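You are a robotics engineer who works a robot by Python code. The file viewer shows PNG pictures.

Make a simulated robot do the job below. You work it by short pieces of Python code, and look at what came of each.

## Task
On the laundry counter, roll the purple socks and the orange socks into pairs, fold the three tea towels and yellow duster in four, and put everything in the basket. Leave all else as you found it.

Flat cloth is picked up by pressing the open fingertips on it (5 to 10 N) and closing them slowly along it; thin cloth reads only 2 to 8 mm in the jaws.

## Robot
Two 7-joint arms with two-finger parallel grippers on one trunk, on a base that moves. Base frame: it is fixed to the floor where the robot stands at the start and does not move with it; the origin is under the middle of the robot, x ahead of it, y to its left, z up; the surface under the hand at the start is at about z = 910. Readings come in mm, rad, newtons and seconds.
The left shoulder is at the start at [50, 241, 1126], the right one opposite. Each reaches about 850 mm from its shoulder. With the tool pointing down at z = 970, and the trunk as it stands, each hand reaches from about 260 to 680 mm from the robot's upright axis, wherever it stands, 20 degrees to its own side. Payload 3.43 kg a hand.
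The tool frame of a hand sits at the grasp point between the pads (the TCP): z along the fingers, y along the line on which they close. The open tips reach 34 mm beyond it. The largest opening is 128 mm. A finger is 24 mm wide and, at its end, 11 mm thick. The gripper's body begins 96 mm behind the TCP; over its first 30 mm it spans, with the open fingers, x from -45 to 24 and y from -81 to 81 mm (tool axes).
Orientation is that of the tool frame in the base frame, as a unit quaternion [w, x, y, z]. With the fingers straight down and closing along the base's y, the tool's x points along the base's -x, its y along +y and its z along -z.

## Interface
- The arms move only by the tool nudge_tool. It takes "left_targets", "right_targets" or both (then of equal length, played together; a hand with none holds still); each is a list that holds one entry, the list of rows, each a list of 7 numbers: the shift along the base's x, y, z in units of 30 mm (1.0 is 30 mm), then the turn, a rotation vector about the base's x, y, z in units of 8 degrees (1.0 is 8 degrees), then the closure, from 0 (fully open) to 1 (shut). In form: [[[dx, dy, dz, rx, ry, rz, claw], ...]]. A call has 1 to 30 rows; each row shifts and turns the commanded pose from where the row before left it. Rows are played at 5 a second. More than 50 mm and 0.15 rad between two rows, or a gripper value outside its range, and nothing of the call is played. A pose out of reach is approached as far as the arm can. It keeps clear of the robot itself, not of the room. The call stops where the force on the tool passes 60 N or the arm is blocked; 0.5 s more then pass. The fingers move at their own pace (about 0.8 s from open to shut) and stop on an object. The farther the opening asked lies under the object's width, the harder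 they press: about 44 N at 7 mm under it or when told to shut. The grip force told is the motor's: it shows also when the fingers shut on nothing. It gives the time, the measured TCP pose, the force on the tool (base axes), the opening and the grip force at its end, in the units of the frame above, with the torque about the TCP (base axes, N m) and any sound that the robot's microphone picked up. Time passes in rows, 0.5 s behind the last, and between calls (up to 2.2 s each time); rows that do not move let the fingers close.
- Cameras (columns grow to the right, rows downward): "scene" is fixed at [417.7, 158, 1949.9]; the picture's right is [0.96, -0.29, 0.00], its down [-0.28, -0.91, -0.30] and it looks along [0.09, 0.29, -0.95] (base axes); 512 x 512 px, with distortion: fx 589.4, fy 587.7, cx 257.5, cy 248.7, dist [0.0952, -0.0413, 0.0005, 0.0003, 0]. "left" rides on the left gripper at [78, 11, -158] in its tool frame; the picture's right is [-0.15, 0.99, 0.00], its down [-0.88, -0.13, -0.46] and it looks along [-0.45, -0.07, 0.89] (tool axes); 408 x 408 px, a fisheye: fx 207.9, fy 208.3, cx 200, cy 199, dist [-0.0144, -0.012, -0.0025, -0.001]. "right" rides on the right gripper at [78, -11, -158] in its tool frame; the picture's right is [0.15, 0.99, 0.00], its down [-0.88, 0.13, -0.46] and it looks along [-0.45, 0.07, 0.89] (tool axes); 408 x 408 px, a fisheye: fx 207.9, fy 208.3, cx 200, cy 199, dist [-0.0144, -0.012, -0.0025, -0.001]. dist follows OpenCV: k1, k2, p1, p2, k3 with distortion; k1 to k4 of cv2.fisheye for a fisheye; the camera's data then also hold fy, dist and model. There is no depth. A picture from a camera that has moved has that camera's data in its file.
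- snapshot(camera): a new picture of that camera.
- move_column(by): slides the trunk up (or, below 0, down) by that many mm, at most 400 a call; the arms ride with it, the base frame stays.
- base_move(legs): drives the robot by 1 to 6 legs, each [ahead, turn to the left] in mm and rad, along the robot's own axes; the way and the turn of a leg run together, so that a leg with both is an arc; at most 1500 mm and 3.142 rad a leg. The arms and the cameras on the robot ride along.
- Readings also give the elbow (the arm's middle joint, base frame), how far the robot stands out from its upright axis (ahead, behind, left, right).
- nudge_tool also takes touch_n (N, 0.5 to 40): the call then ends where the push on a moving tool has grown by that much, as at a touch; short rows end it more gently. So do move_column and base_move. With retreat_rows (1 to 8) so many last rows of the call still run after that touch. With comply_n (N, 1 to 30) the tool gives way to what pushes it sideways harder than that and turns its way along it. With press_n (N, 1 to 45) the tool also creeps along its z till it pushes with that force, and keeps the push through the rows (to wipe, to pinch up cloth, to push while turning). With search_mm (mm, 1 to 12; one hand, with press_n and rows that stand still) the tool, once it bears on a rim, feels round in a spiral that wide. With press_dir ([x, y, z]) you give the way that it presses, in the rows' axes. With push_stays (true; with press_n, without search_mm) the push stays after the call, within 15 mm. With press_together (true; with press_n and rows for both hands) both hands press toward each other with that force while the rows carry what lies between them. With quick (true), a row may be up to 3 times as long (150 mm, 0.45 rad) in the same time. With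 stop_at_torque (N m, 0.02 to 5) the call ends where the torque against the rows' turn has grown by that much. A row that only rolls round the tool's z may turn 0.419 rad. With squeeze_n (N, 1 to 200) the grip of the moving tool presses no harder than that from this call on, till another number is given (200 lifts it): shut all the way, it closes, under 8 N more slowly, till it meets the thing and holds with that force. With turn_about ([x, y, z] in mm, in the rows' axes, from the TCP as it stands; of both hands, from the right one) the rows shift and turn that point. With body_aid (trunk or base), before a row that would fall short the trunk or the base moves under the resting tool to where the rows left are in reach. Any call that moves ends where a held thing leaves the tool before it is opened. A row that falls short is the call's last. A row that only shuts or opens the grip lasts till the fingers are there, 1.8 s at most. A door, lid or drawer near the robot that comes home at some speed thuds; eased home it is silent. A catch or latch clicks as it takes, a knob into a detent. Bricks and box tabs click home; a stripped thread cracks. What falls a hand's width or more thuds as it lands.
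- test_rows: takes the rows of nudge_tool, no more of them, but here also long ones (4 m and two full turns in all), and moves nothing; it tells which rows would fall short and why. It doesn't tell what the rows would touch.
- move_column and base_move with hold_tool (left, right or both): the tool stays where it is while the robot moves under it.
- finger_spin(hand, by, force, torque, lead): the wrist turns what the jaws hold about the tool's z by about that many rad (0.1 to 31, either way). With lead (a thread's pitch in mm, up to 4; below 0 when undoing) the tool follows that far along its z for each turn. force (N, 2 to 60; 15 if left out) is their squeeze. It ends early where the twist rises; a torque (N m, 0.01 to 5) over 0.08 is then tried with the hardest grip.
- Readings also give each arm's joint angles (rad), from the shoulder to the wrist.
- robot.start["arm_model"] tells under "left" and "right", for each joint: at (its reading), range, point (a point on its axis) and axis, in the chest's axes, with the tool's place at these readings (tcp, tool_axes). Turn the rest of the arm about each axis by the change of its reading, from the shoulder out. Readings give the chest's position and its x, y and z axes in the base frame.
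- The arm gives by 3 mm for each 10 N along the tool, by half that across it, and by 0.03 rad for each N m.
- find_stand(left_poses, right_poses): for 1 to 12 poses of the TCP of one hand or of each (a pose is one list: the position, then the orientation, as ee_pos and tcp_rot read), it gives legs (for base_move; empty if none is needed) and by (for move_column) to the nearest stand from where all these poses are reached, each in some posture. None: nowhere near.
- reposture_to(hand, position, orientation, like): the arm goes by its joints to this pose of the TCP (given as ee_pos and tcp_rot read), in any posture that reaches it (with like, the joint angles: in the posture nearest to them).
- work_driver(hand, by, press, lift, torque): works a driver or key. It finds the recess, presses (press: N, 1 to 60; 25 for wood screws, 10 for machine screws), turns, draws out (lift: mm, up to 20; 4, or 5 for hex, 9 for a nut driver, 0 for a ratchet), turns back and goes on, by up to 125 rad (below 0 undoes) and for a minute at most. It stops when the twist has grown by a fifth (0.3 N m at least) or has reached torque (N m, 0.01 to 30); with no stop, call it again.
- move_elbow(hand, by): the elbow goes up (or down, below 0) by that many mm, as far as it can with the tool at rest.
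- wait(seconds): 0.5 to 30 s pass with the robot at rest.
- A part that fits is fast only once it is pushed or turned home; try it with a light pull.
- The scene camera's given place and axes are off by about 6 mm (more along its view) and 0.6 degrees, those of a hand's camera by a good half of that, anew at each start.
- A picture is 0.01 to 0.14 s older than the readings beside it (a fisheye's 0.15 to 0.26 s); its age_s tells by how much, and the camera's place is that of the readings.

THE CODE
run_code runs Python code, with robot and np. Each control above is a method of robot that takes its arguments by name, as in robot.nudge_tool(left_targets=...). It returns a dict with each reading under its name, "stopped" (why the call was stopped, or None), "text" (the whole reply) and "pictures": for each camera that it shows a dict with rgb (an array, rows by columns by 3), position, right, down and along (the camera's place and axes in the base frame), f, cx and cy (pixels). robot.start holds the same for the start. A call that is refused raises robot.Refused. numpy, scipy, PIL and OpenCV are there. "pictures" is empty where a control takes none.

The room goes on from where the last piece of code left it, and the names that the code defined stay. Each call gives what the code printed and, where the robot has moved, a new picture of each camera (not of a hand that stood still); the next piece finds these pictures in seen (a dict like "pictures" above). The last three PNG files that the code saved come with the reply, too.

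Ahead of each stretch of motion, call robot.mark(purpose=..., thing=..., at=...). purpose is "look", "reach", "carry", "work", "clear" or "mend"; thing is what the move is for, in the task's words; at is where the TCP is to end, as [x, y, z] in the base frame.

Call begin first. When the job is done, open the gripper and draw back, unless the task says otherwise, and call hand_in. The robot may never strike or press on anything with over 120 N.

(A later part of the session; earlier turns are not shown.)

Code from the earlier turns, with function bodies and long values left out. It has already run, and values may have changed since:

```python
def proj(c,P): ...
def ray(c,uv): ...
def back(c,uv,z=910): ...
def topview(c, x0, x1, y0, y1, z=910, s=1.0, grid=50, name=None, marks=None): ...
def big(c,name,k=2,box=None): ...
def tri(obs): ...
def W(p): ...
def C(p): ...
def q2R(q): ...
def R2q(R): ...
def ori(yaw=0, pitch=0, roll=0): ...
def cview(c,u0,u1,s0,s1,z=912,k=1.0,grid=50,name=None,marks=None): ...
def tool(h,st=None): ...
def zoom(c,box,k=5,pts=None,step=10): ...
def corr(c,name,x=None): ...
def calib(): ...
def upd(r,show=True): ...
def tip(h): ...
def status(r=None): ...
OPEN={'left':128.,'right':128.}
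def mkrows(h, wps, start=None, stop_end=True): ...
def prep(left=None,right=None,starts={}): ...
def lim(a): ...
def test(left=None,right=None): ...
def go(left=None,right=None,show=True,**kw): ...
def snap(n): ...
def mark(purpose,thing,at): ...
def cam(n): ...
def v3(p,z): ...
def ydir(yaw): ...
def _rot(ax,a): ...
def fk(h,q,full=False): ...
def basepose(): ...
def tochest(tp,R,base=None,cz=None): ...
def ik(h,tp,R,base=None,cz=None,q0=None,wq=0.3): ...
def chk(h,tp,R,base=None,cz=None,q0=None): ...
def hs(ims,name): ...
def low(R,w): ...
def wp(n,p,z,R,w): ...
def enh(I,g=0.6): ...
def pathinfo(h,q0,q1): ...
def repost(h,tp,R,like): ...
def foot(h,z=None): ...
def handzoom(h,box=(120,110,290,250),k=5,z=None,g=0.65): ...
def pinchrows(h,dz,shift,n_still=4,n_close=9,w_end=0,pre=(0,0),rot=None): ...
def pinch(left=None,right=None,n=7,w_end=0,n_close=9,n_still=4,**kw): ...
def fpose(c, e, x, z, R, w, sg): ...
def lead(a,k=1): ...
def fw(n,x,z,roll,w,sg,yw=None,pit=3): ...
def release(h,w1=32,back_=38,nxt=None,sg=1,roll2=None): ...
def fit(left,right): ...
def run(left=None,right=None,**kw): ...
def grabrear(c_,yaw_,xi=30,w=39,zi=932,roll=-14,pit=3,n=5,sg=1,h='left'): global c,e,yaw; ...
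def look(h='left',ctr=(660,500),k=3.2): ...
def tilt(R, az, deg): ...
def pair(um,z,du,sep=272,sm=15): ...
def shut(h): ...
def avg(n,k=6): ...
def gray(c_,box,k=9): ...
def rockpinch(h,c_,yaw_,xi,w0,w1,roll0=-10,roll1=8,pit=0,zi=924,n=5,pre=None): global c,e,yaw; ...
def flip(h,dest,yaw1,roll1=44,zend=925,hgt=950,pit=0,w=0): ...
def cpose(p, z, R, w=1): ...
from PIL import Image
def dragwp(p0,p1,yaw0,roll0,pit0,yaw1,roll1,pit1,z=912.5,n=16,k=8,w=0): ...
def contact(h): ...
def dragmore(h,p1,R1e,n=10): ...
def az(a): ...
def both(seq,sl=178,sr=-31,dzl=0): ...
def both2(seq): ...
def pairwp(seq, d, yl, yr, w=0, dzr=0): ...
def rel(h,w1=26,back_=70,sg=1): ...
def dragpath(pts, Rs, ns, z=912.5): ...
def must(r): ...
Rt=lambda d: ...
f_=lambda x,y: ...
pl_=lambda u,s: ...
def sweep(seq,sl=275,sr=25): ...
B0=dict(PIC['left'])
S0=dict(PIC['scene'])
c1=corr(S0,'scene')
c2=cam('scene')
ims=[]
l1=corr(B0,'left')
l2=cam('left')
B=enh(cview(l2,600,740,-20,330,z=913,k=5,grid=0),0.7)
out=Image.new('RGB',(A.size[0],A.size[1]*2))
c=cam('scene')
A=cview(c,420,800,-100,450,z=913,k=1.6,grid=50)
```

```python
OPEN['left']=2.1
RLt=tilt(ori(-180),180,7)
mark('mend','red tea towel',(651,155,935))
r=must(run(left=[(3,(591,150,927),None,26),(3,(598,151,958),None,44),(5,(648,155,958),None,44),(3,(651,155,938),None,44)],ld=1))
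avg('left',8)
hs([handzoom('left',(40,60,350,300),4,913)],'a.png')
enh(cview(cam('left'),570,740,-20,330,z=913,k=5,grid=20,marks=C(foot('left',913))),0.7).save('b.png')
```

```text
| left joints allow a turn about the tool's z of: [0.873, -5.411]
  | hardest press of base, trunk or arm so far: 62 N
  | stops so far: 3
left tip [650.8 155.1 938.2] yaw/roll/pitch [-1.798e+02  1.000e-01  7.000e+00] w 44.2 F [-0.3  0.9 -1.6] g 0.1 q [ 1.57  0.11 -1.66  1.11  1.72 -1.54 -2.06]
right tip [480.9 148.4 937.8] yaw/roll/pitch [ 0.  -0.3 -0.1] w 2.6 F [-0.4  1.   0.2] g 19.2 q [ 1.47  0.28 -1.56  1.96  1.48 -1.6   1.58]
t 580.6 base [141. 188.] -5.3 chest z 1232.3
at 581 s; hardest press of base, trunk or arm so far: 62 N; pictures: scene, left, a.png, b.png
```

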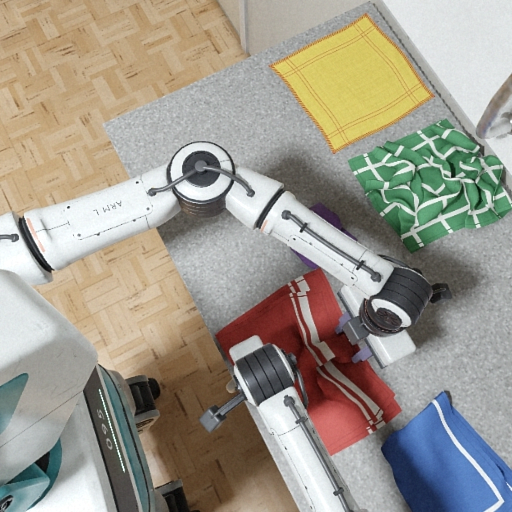

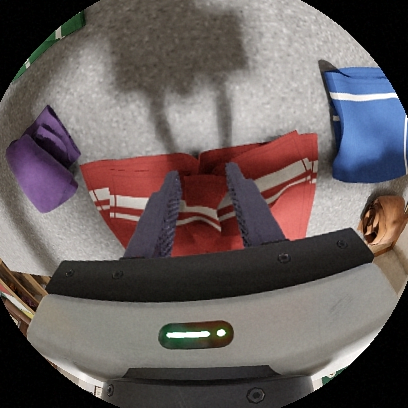

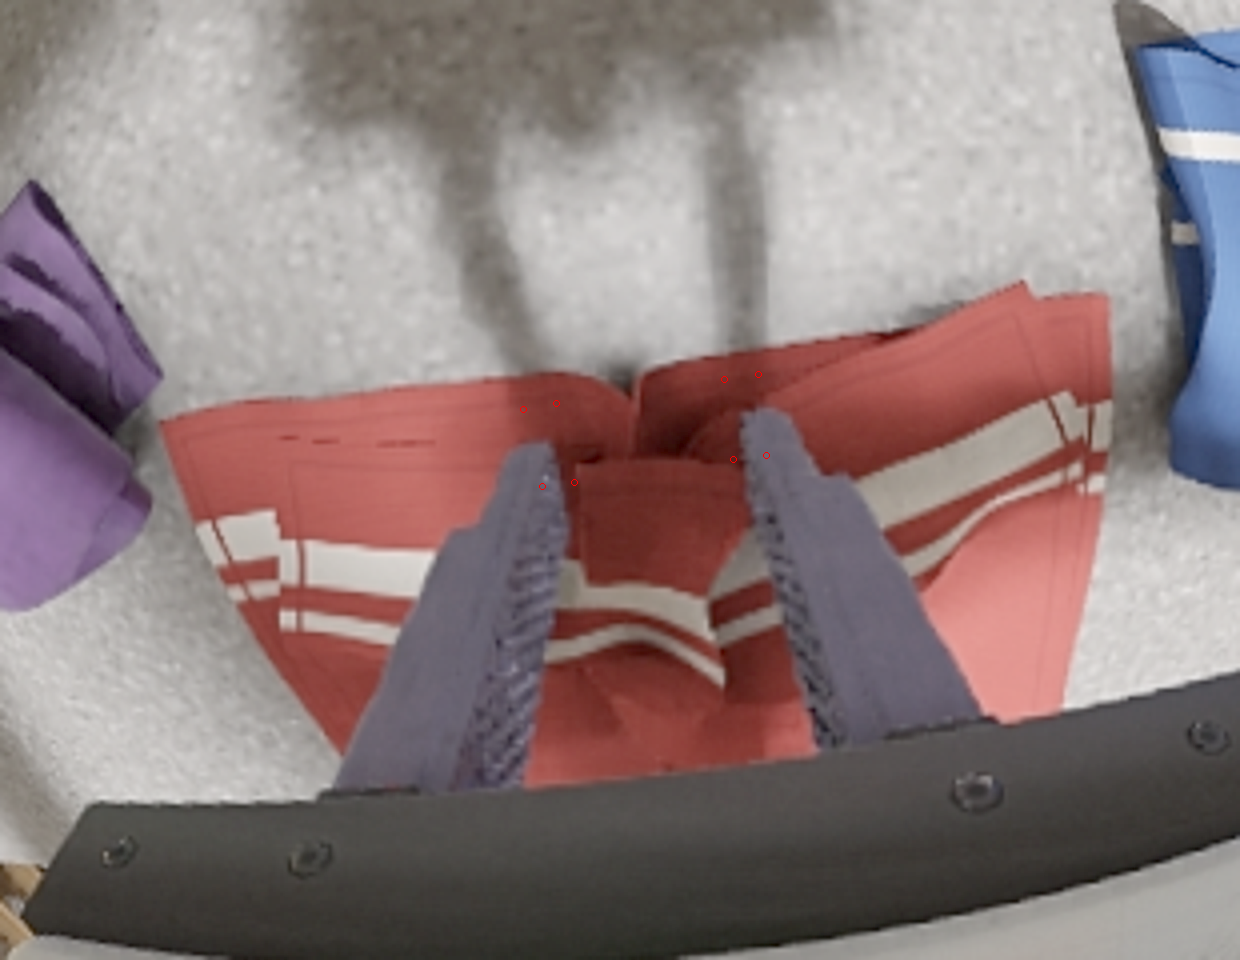

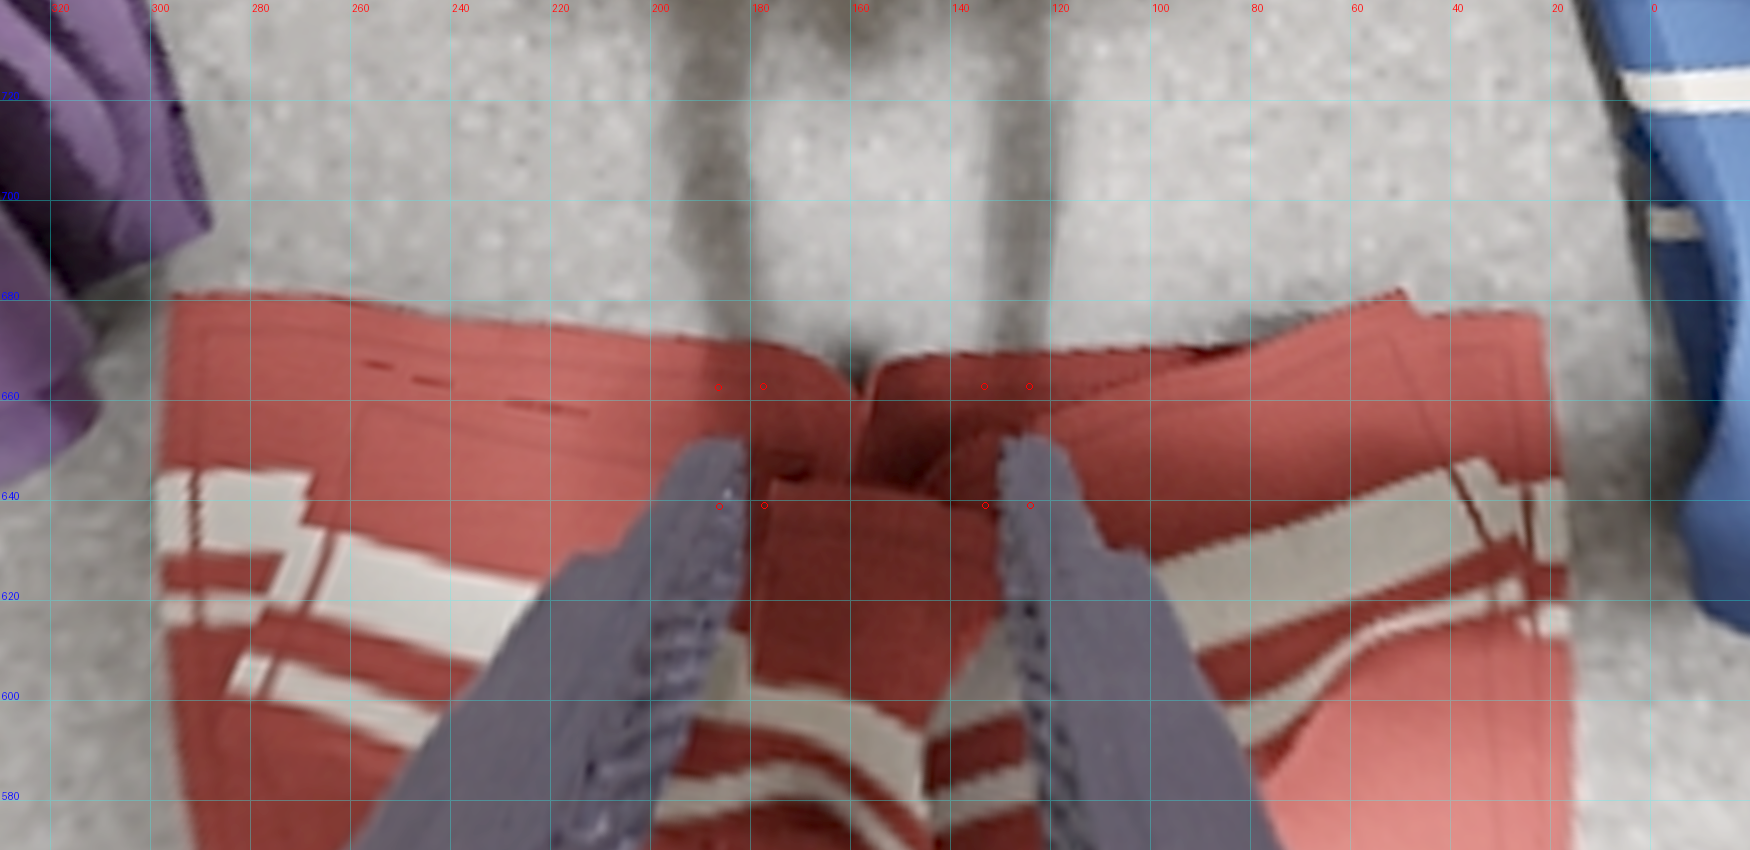

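```python
mark('mend','red tea towel',(666,156,913))
r=must(run(left=[(3,(665,156,937),tilt(ori(-180),180,1),36),(3,(666,156,924),tilt(ori(-180),0,1),34)]))
avg('left',6)
A=enh(cview(cam('left'),600,720,80,230,z=913,k=5,grid=20,marks=C(foot('left',913))),0.7)
A.save('a.png')
```

```text
| left joints allow a turn about the tool's z of: [0.873, -4.887]
  | hardest press of base, trunk or arm so far: 62 N
  | stops so far: 3
left tip [666.2 156.9 923.2] yaw/roll/pitch [-180.    -0.2   -0.8] w 35.1 F [-1.2  0.5  0.1] g 0.1 q [ 1.57  0.15 -1.7   1.23  1.6  -1.44 -1.97]
right tip [481.  148.2 937.8] yaw/roll/pitch [ 0.  -0.3 -0.1] w 2.6 F [-0.2  1.   0.1] g 19.1 q [ 1.47  0.28 -1.56  1.96  1.48 -1.6   1.58]
t 582.0 base [141. 188.] -5.3 chest z 1232.3
at 582 s; hardest press of base, trunk or arm so far: 62 N; pictures: scene, left, a.png
```

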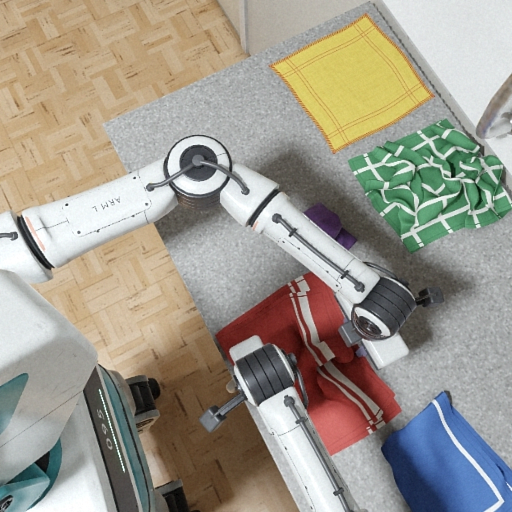

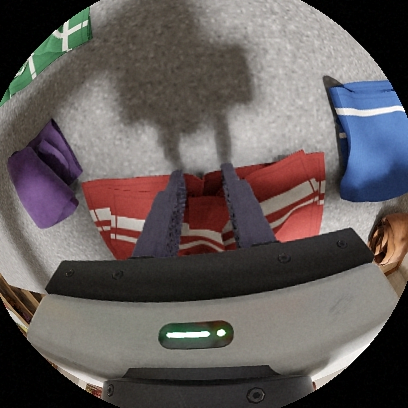

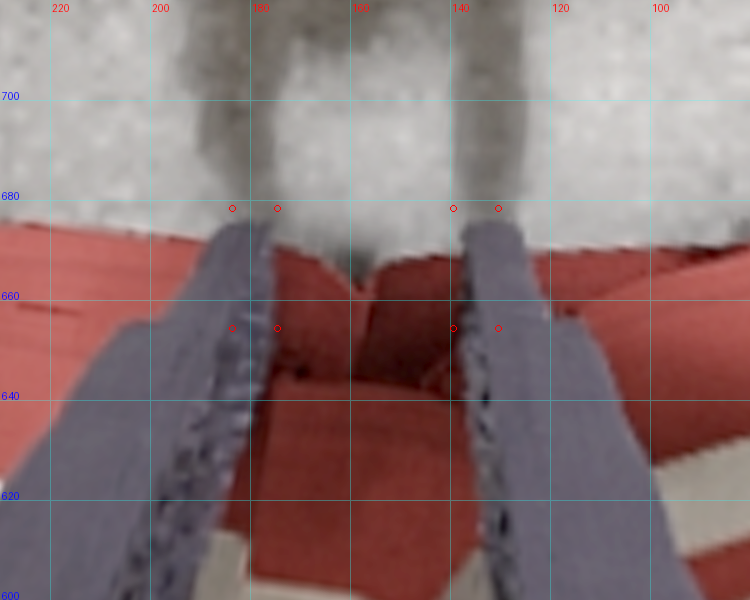

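```python
r=pinch(left=(-9,(0,0)),n=6,n_still=3,n_close=7)
avg('left',6)
enh(cview(cam('left'),570,740,-20,330,z=913,k=5,grid=20),0.7).save('b.png')
```

```text
| left joints allow a turn about the tool's z of: [0.873, -4.887]
  | hardest press of base, trunk or arm so far: 62 N
  | stops so far: 3
left tip [666.7 155.9 911.8] yaw/roll/pitch [179.9  -0.   -1.2] w 2.1 F [-0.7  2.   6.9] g 43.7 q [ 1.55  0.15 -1.7   1.22  1.58 -1.43 -1.97]
right tip [480.1 148.3 938. ] yaw/roll/pitch [ 0.  -0.3 -0.1] w 2.6 F [-0.4  1.   0.5] g 20.3 q [ 1.47  0.28 -1.56  1.96  1.48 -1.6   1.59]
t 586.6 base [141. 188.] -5.3 chest z 1232.4
at 587 s; hardest press of base, trunk or arm so far: 62 N; pictures: scene, left, b.png
```

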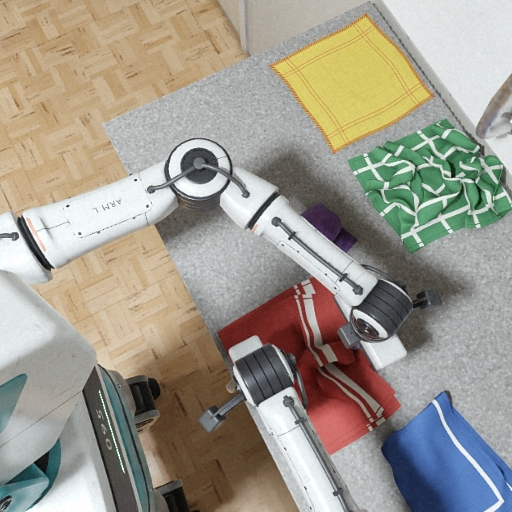

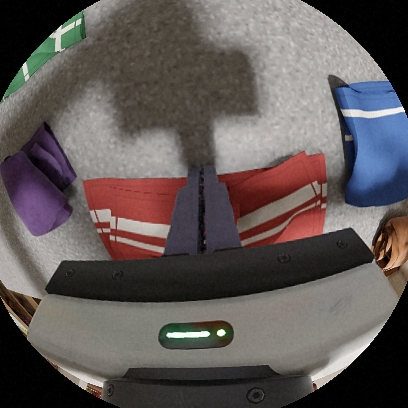

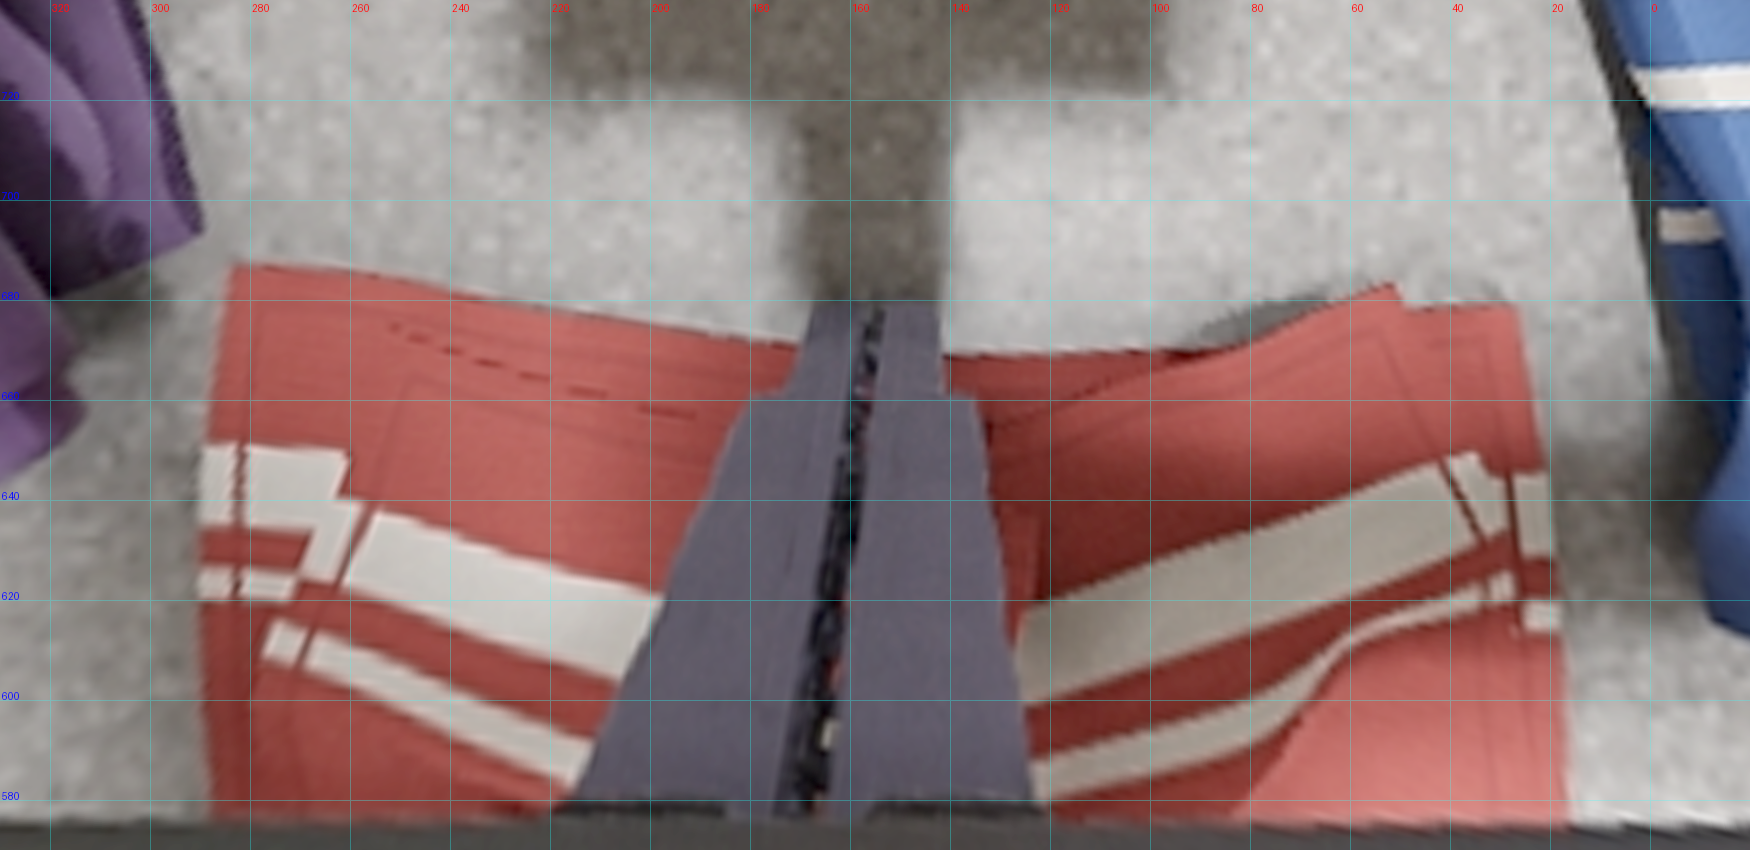

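```python
mark('work','red tea towel',(680,153,995))
r=must(run(left=[(3,(670,155,935),ori(-180),0),(6,(681,153,995),ori(-180),0)],right=[(3,(481,149,946),ori(0),0),(6,(484,151,995),ori(0),0)]))
c=avg('scene',4); c=cam('scene')
A=cview(c,420,800,-100,450,z=913,k=1.6,grid=50)
avg('left',6);avg('right',4)
hs([A],'a.png')
hs([handzoom('left',(60,80,330,300),3),handzoom('right',(60,80,330,300),3)],'b.png')
```

```text
| left joints allow a turn about the tool's z of: [0.873, -5.061]
  | right joints allow a turn about the tool's z of: [1.396, -4.538]
  | hardest press of base, trunk or arm so far: 62 N
  | stops so far: 3
left tip [680.5 153.1 991.5] yaw/roll/pitch [179.9  -0.2   0.4] w 2.1 F [-1.7 -0.6 -1.9] g 43.8 q [ 1.65  0.11 -1.6   1.1   1.66 -1.59 -2.05]
right tip [484.6 151.2 994.7] yaw/roll/pitch [0.  0.2 0.3] w 2.6 F [ 1.5  0.9 -0.2] g 19.2 q [ 1.56  0.27 -1.45  1.95  1.6  -1.68  1.59]
t 589.4 base [141. 188.] -5.3 chest z 1232.3
at 589 s; hardest press of base, trunk or arm so far: 62 N; pictures: scene, right, left, a.png, b.png
```

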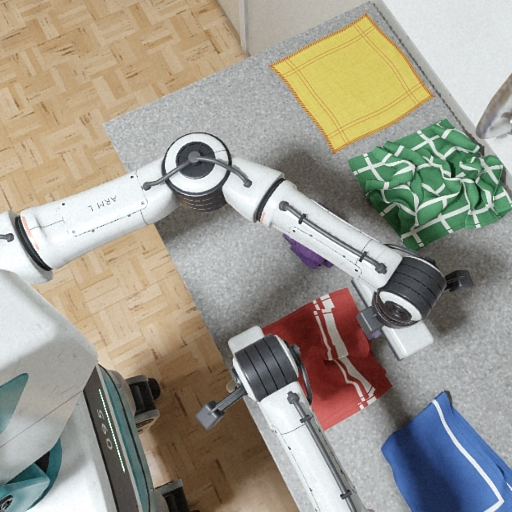

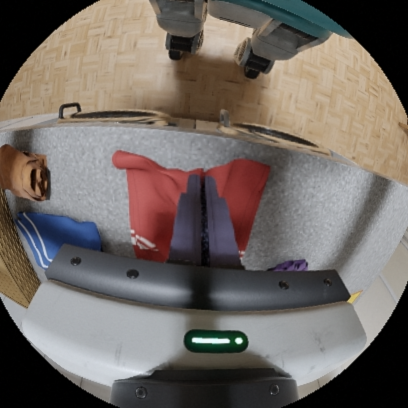

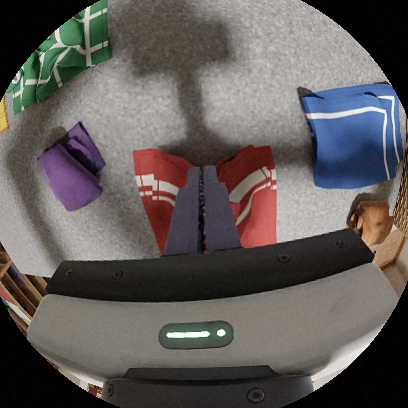

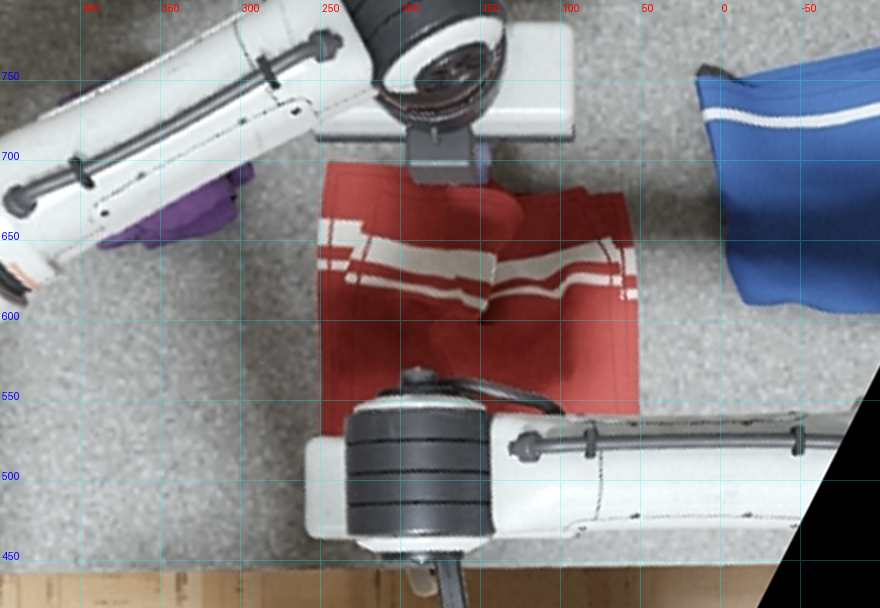

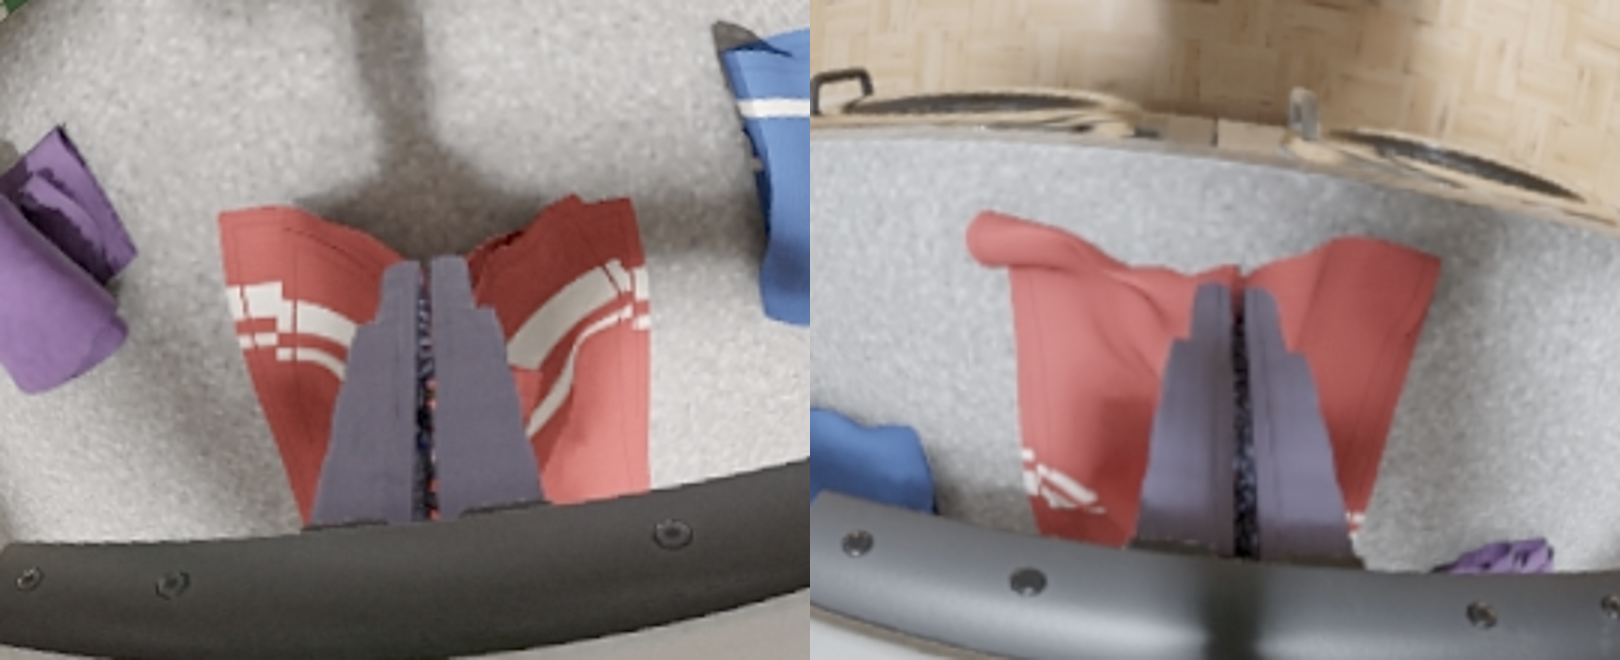

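```python
d=197
for hd in (22,28,34):
  for sc_ in (450,480):
    print('heading',hd,'sc',sc_)
    for (u,z,lt) in ((635,1062,0),(570,985,10),(490,921,20),(490,921,30)):
        Lw,Rw=pairwp([(1,u,sc_,z,90,0,lt)],d,-180,0)
        ql,el=ik('left',Lw[0][1],Lw[0][2],base=(141,188,hd)); qr,er=ik('right',Rw[0][1],Rw[0][2],base=(141,188,hd))
        print('  ',u,z,lt,'L',ql.round(2),round(el,1),'R',qr.round(2),round(er,1))
```

```text
heading 22 sc 450
   635 1062 0 L [ 1.77  0.31 -1.6   0.96  1.71 -1.7  -1.3 ] 0.0 R [ 1.68  0.18 -1.4   1.22  1.61 -1.78 -0.14] 0.0
   570 985 10 L [ 1.62  0.7  -1.58  1.65  1.52 -1.44 -0.99] 0.0 R [ 1.63  0.21 -1.58  1.65  1.46 -1.62  0.25] 0.0
   490 921 20 L [ 1.37  1.03 -1.54  2.14  1.16 -1.25 -0.8 ] 0.0 R [ 1.54  0.05 -1.73  1.88  1.22 -1.64  0.67] 0.0
   490 921 30 L [ 1.24  1.15 -1.5   2.27  0.93 -1.11 -0.72] 0.0 R [ 1.3  -0.02 -1.63  1.91  0.89 -1.95  0.66] 0.0
heading 22 sc 480
   635 1062 0 L [ 1.76  0.33 -1.61  0.9   1.7  -1.71 -1.38] 0.0 R [ 1.69  0.07 -1.42  1.08  1.6  -1.77 -0.17] 0.0
   570 985 10 L [ 1.62  0.74 -1.59  1.61  1.53 -1.43 -1.08] 0.0 R [ 1.63  0.11 -1.58  1.53  1.46 -1.61  0.22] 0.0
   490 921 20 L [ 1.4   1.09 -1.57  2.09  1.21 -1.2  -0.9 ] 0.0 R [ 1.4  -0.02 -1.61  1.76  1.1  -1.77  0.57] 0.0
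   490 921 30 L [ 1.29  1.21 -1.54  2.22  1.   -1.04 -0.82] 0.0 R [ 1.28 -0.09 -1.6   1.79  0.86 -1.95  0.6 ] 0.0
heading 28 sc 450
   635 1062 0 L [ 1.76  0.09 -1.6   0.72  1.7  -1.7  -1.42] 0.0 R [ 1.66  0.35 -1.39  1.37  1.61 -1.8  -0.05] 0.0
   570 985 10 L [ 1.62  0.53 -1.58  1.53  1.53 -1.43 -1.06] 0.0 R [ 1.62  0.35 -1.57  1.76  1.46 -1.63  0.33] 0.0
   490 921 20 L [ 1.36  0.87 -1.51  2.04  1.17 -1.27 -0.85] 0.0 R [ 1.61  0.14 -1.8   1.97  1.27 -1.59  0.78] 0.0
   490 921 30 L [ 1.21  0.98 -1.43  2.18  0.95 -1.15 -0.8 ] 0.0 R [ 1.53  0.04 -1.8   1.99  1.1  -1.79  0.88] 0.0
heading 28 sc 480
   635 1062 0 L [ 1.75  0.09 -1.6   0.63  1.69 -1.71 -1.51] 0.0 R [ 1.67  0.25 -1.4   1.24  1.61 -1.79 -0.08] 0.0
   570 985 10 L [ 1.62  0.57 -1.59  1.48  1.54 -1.43 -1.14] 0.0 R [ 1.63  0.26 -1.58  1.65  1.46 -1.63  0.3 ] 0.0
   490 921 20 L [ 1.38  0.93 -1.54  1.99  1.22 -1.22 -0.95] 0.0 R [ 1.61  0.06 -1.79  1.85  1.29 -1.58  0.73] 0.0
   490 921 30 L [ 1.25  1.04 -1.47  2.13  1.02 -1.08 -0.89] 0.0 R [ 1.34  0.   -1.64  1.87  0.95 -1.93  0.72] 0.0
heading 34 sc 450
   635 1062 0 L [ 1.75 -0.24 -1.57  0.27  1.66 -1.72 -1.66] 0.3 R [ 1.65  0.51 -1.37  1.51  1.63 -1.81  0.03] 0.0
   570 985 10 L [ 1.62  0.36 -1.59  1.39  1.54 -1.42 -1.13] 0.0 R [ 1.62  0.49 -1.56  1.87  1.46 -1.65  0.4 ] 0.0
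   490 921 20 L [ 1.36  0.72 -1.51  1.94  1.19 -1.28 -0.92] 0.0 R [ 1.61  0.24 -1.8   2.05  1.27 -1.62  0.86] 0.0
   490 921 30 L [ 1.2   0.83 -1.41  2.08  0.97 -1.18 -0.87] 0.0 R [ 1.65  0.1  -1.9   2.07  1.2  -1.7   1.02] 0.0
heading 34 sc 480
   635 1062 0 L [ 1.74 -0.25 -1.55  0.14  1.62 -1.72 -1.77] 4.9 R [ 1.66  0.42 -1.39  1.39  1.61 -1.8   0.01] 0.0
   570 985 10 L [ 1.62  0.39 -1.59  1.34  1.55 -1.42 -1.21] 0.0 R [ 1.62  0.4  -1.57  1.76  1.46 -1.65  0.38] 0.0
   490 921 20 L [ 1.38  0.77 -1.53  1.89  1.23 -1.23 -1.01] 0.0 R [ 1.61  0.17 -1.79  1.94  1.28 -1.61  0.81] 0.0
   490 921 30 L [ 1.24  0.88 -1.44  2.03  1.03 -1.11 -0.96] 0.0 R [ 1.62  0.05 -1.87  1.95  1.2  -1.71  0.95] 0.0
at 589 s; hardest press of base, trunk or arm so far: 62 N; pictures: none, as the robot has not moved
```

```python
d=197
Lw,Rw=pairwp([(6,588,152,1060,6,0,0),(5,620,152,1100,28,0,4),(6,690,160,1115,56.7,-20,12)],d,-180,0)
mark('carry','red tea towel',Lw[-1][1])
r=must(run(left=Lw,right=Rw))
c=avg('scene',6); c=cam('scene')
avg('left',6);avg('right',6)
zoom(c,(260,220,512,470),4,step=1000).save('a.png')
hs([handzoom('left',(90,90,310,300),4),handzoom('right',(90,90,310,300),4)],'b.png')
```

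```text
| left joints allow a turn about the tool's z of: [1.745, -4.189]
  | right joints allow a turn about the tool's z of: [2.793, -3.142]
  | hardest press of base, trunk or arm so far: 62 N
  | stops so far: 3
left tip [ 743.7  242.4 1114.8] yaw/roll/pitch [-123.6   11.3   -2.9] w 2.1 F [-2.   0.3 -1.1] g 44.2 q [ 1.87  0.36 -1.57  1.22  1.67 -1.59 -1.2 ]
right tip [ 635.2   78.  1114.3] yaw/roll/pitch [ 56.  -11.5   2.6] w 2.6 F [-0.1  0.9 -1.2] g 18.9 q [ 1.81  0.33 -1.42  1.55  1.59 -1.79  0.14]
t 593.4 base [141. 188.] -5.3 chest z 1232.3
at 594 s; hardest press of base, trunk or arm so far: 62 N; pictures: scene, right, left, a.png, b.png
```

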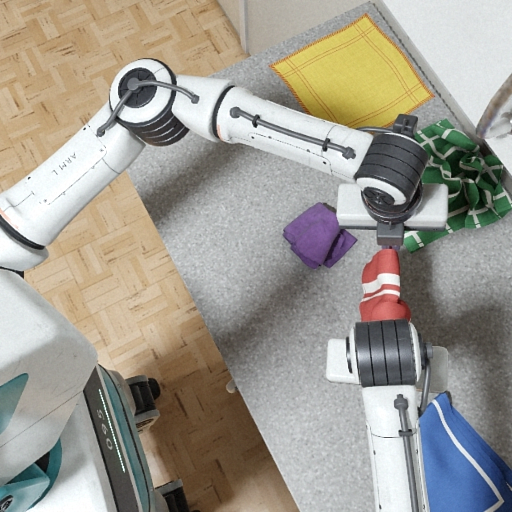

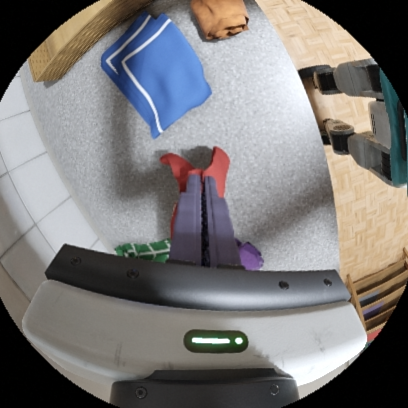

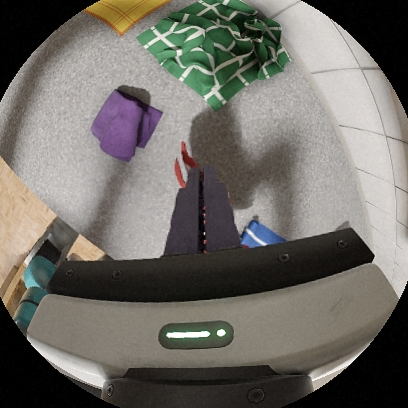

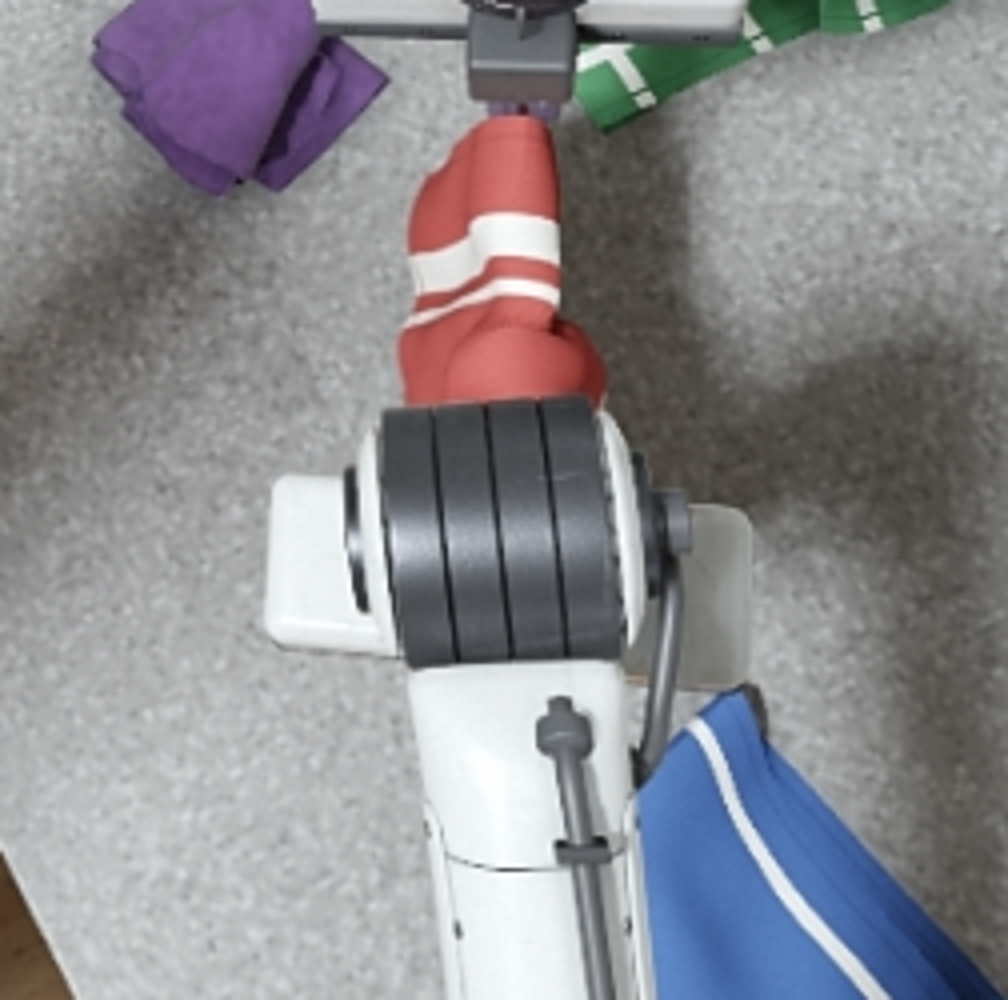

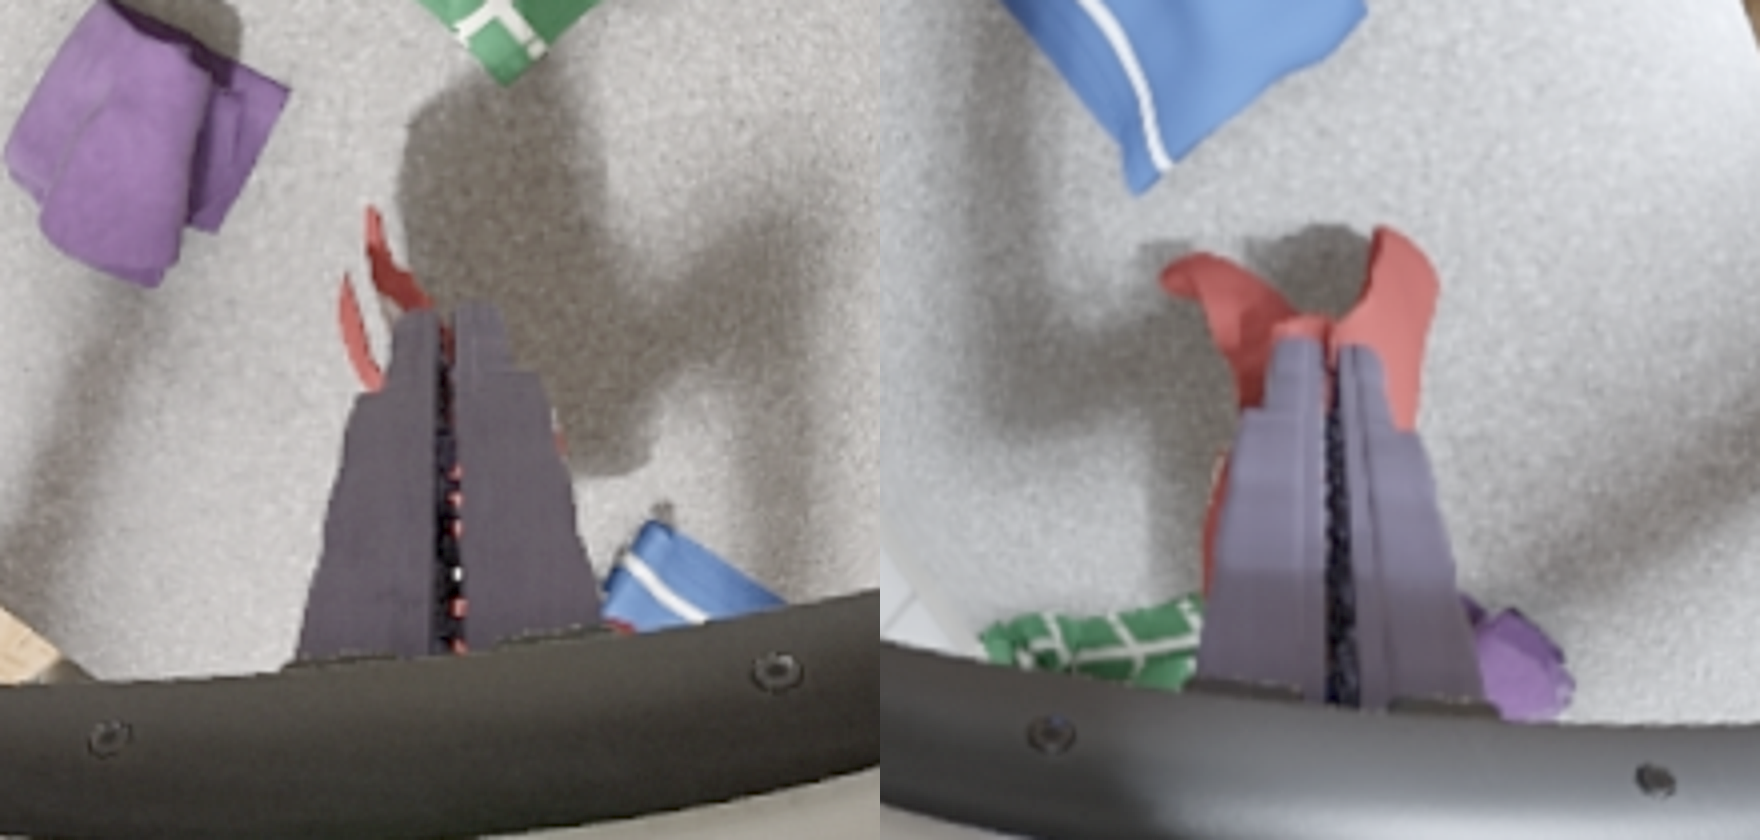

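```python
mark('carry','red tea towel',(645,565,1115))
r=upd(robot.base_move(legs=[[0,float(np.radians(34))]]))
c=avg('scene',6); c=cam('scene')
avg('left',6);avg('right',6)
zoom(c,(130,90,380,340),4,step=1000).save('a.png')
hs([handzoom('left',(90,90,310,300),4),handzoom('right',(90,90,310,300),4)],'b.png')
```

```text
| hardest press of base, trunk or arm so far: 62 N
  | stops so far: 3
left tip [ 606.5  574.6 1114.9] yaw/roll/pitch [-88.6  11.4  -3.1] w 2.1 F [-1.4  0.3 -0.9] g 43.8 q [ 1.86  0.36 -1.57  1.22  1.67 -1.6  -1.19]
right tip [ 611.8  378.  1114.1] yaw/roll/pitch [ 91.3 -11.5   2.8] w 2.6 F [-0.9  1.1  0.7] g 19.2 q [ 1.81  0.33 -1.42  1.56  1.59 -1.79  0.14]
t 596.1 base [145. 189.] 29.5 chest z 1232.3
at 598 s; hardest press of base, trunk or arm so far: 62 N; pictures: scene, right, left, a.png, b.png
```

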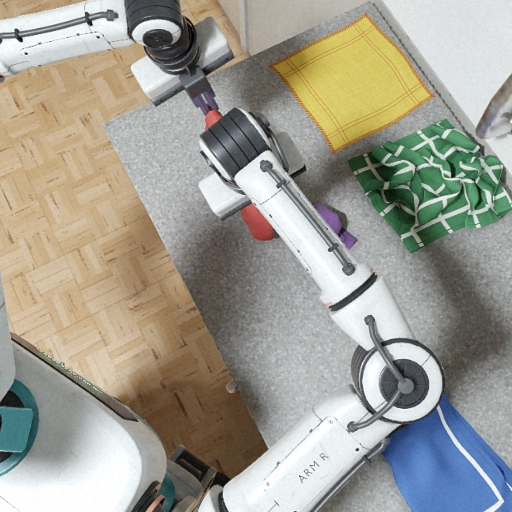

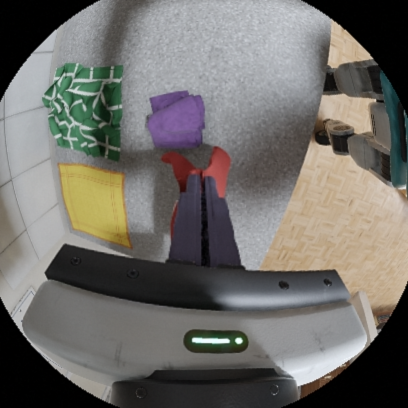

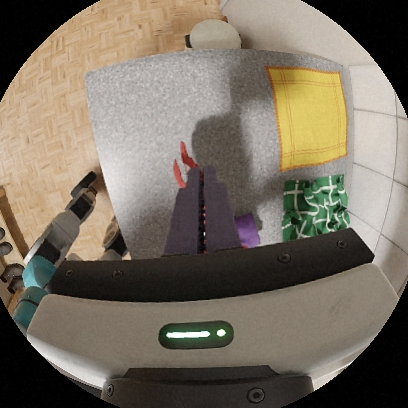

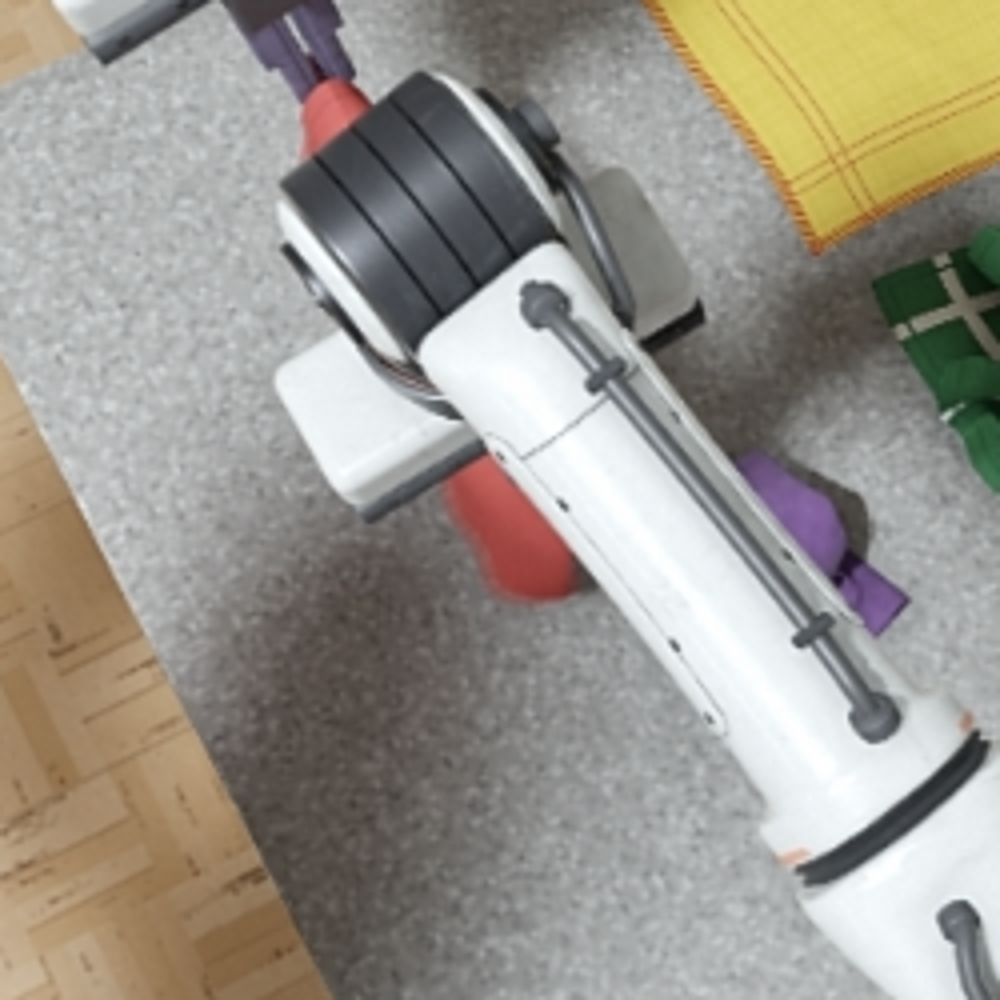

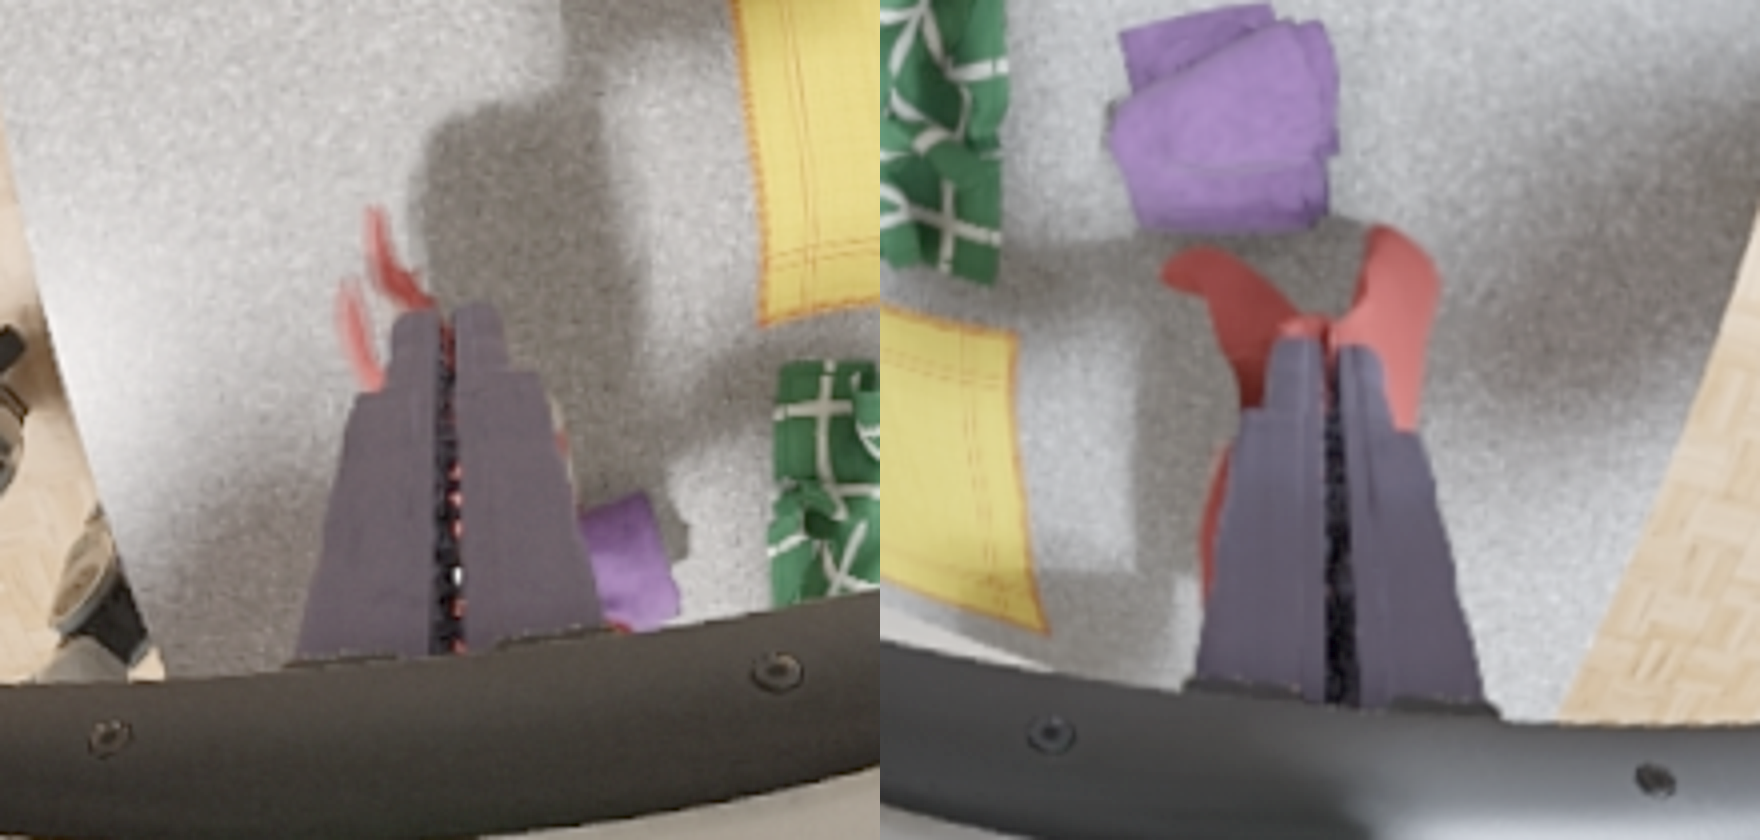

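```python
d=197
seq=[(6,682,510,1085,90,10,20),(3,665,512,1055,90,5,18),(2,645,512,1042,90,0,17),(3,603,511,1026,90,0,17),(3,567,510,999,90,0,18),(3,537,509,963,90,0,19),(3,514,508,936,90,0,20),(4,490,508,922,90,0,21)]
Lw,Rw=pairwp(seq,d,-180,0)
mark('work','red tea towel',Lw[-1][1])
r=must(run(left=Lw,right=Rw))
c=avg('scene',6); c=cam('scene')
avg('left',6);avg('right',6)
A=cview(c,420,800,300,760,z=913,k=2,grid=50)
A.save('a.png')
hs([handzoom('left',(90,90,408,330),3),handzoom('right',(0,90,310,330),3)],'b.png')
```

```text
| left joints allow a turn about the tool's z of: [1.92, -4.014]
  | right joints allow a turn about the tool's z of: [2.443, -3.665]
  | hardest press of base, trunk or arm so far: 62 N
  | stops so far: 3
left tip [488.5 606.9 924.3] yaw/roll/pitch [-90.2  20.9  -0.1] w 2.1 F [-0.9 -0.2 -1.1] g 43.7 q [ 1.54  0.95 -1.71  1.95  1.3  -1.1  -1.02]
right tip [489.  410.1 926.1] yaw/roll/pitch [ 89.9 -21.2  -0.1] w 2.9 F [ 1.  -0.1  2.5] g 20.2 q [ 1.54  0.01 -1.71  1.76  1.23 -1.68  0.71]
t 603.7 base [145. 189.] 29.5 chest z 1232.4
at 604 s; hardest press of base, trunk or arm so far: 62 N; pictures: scene, right, left, a.png, b.png
```

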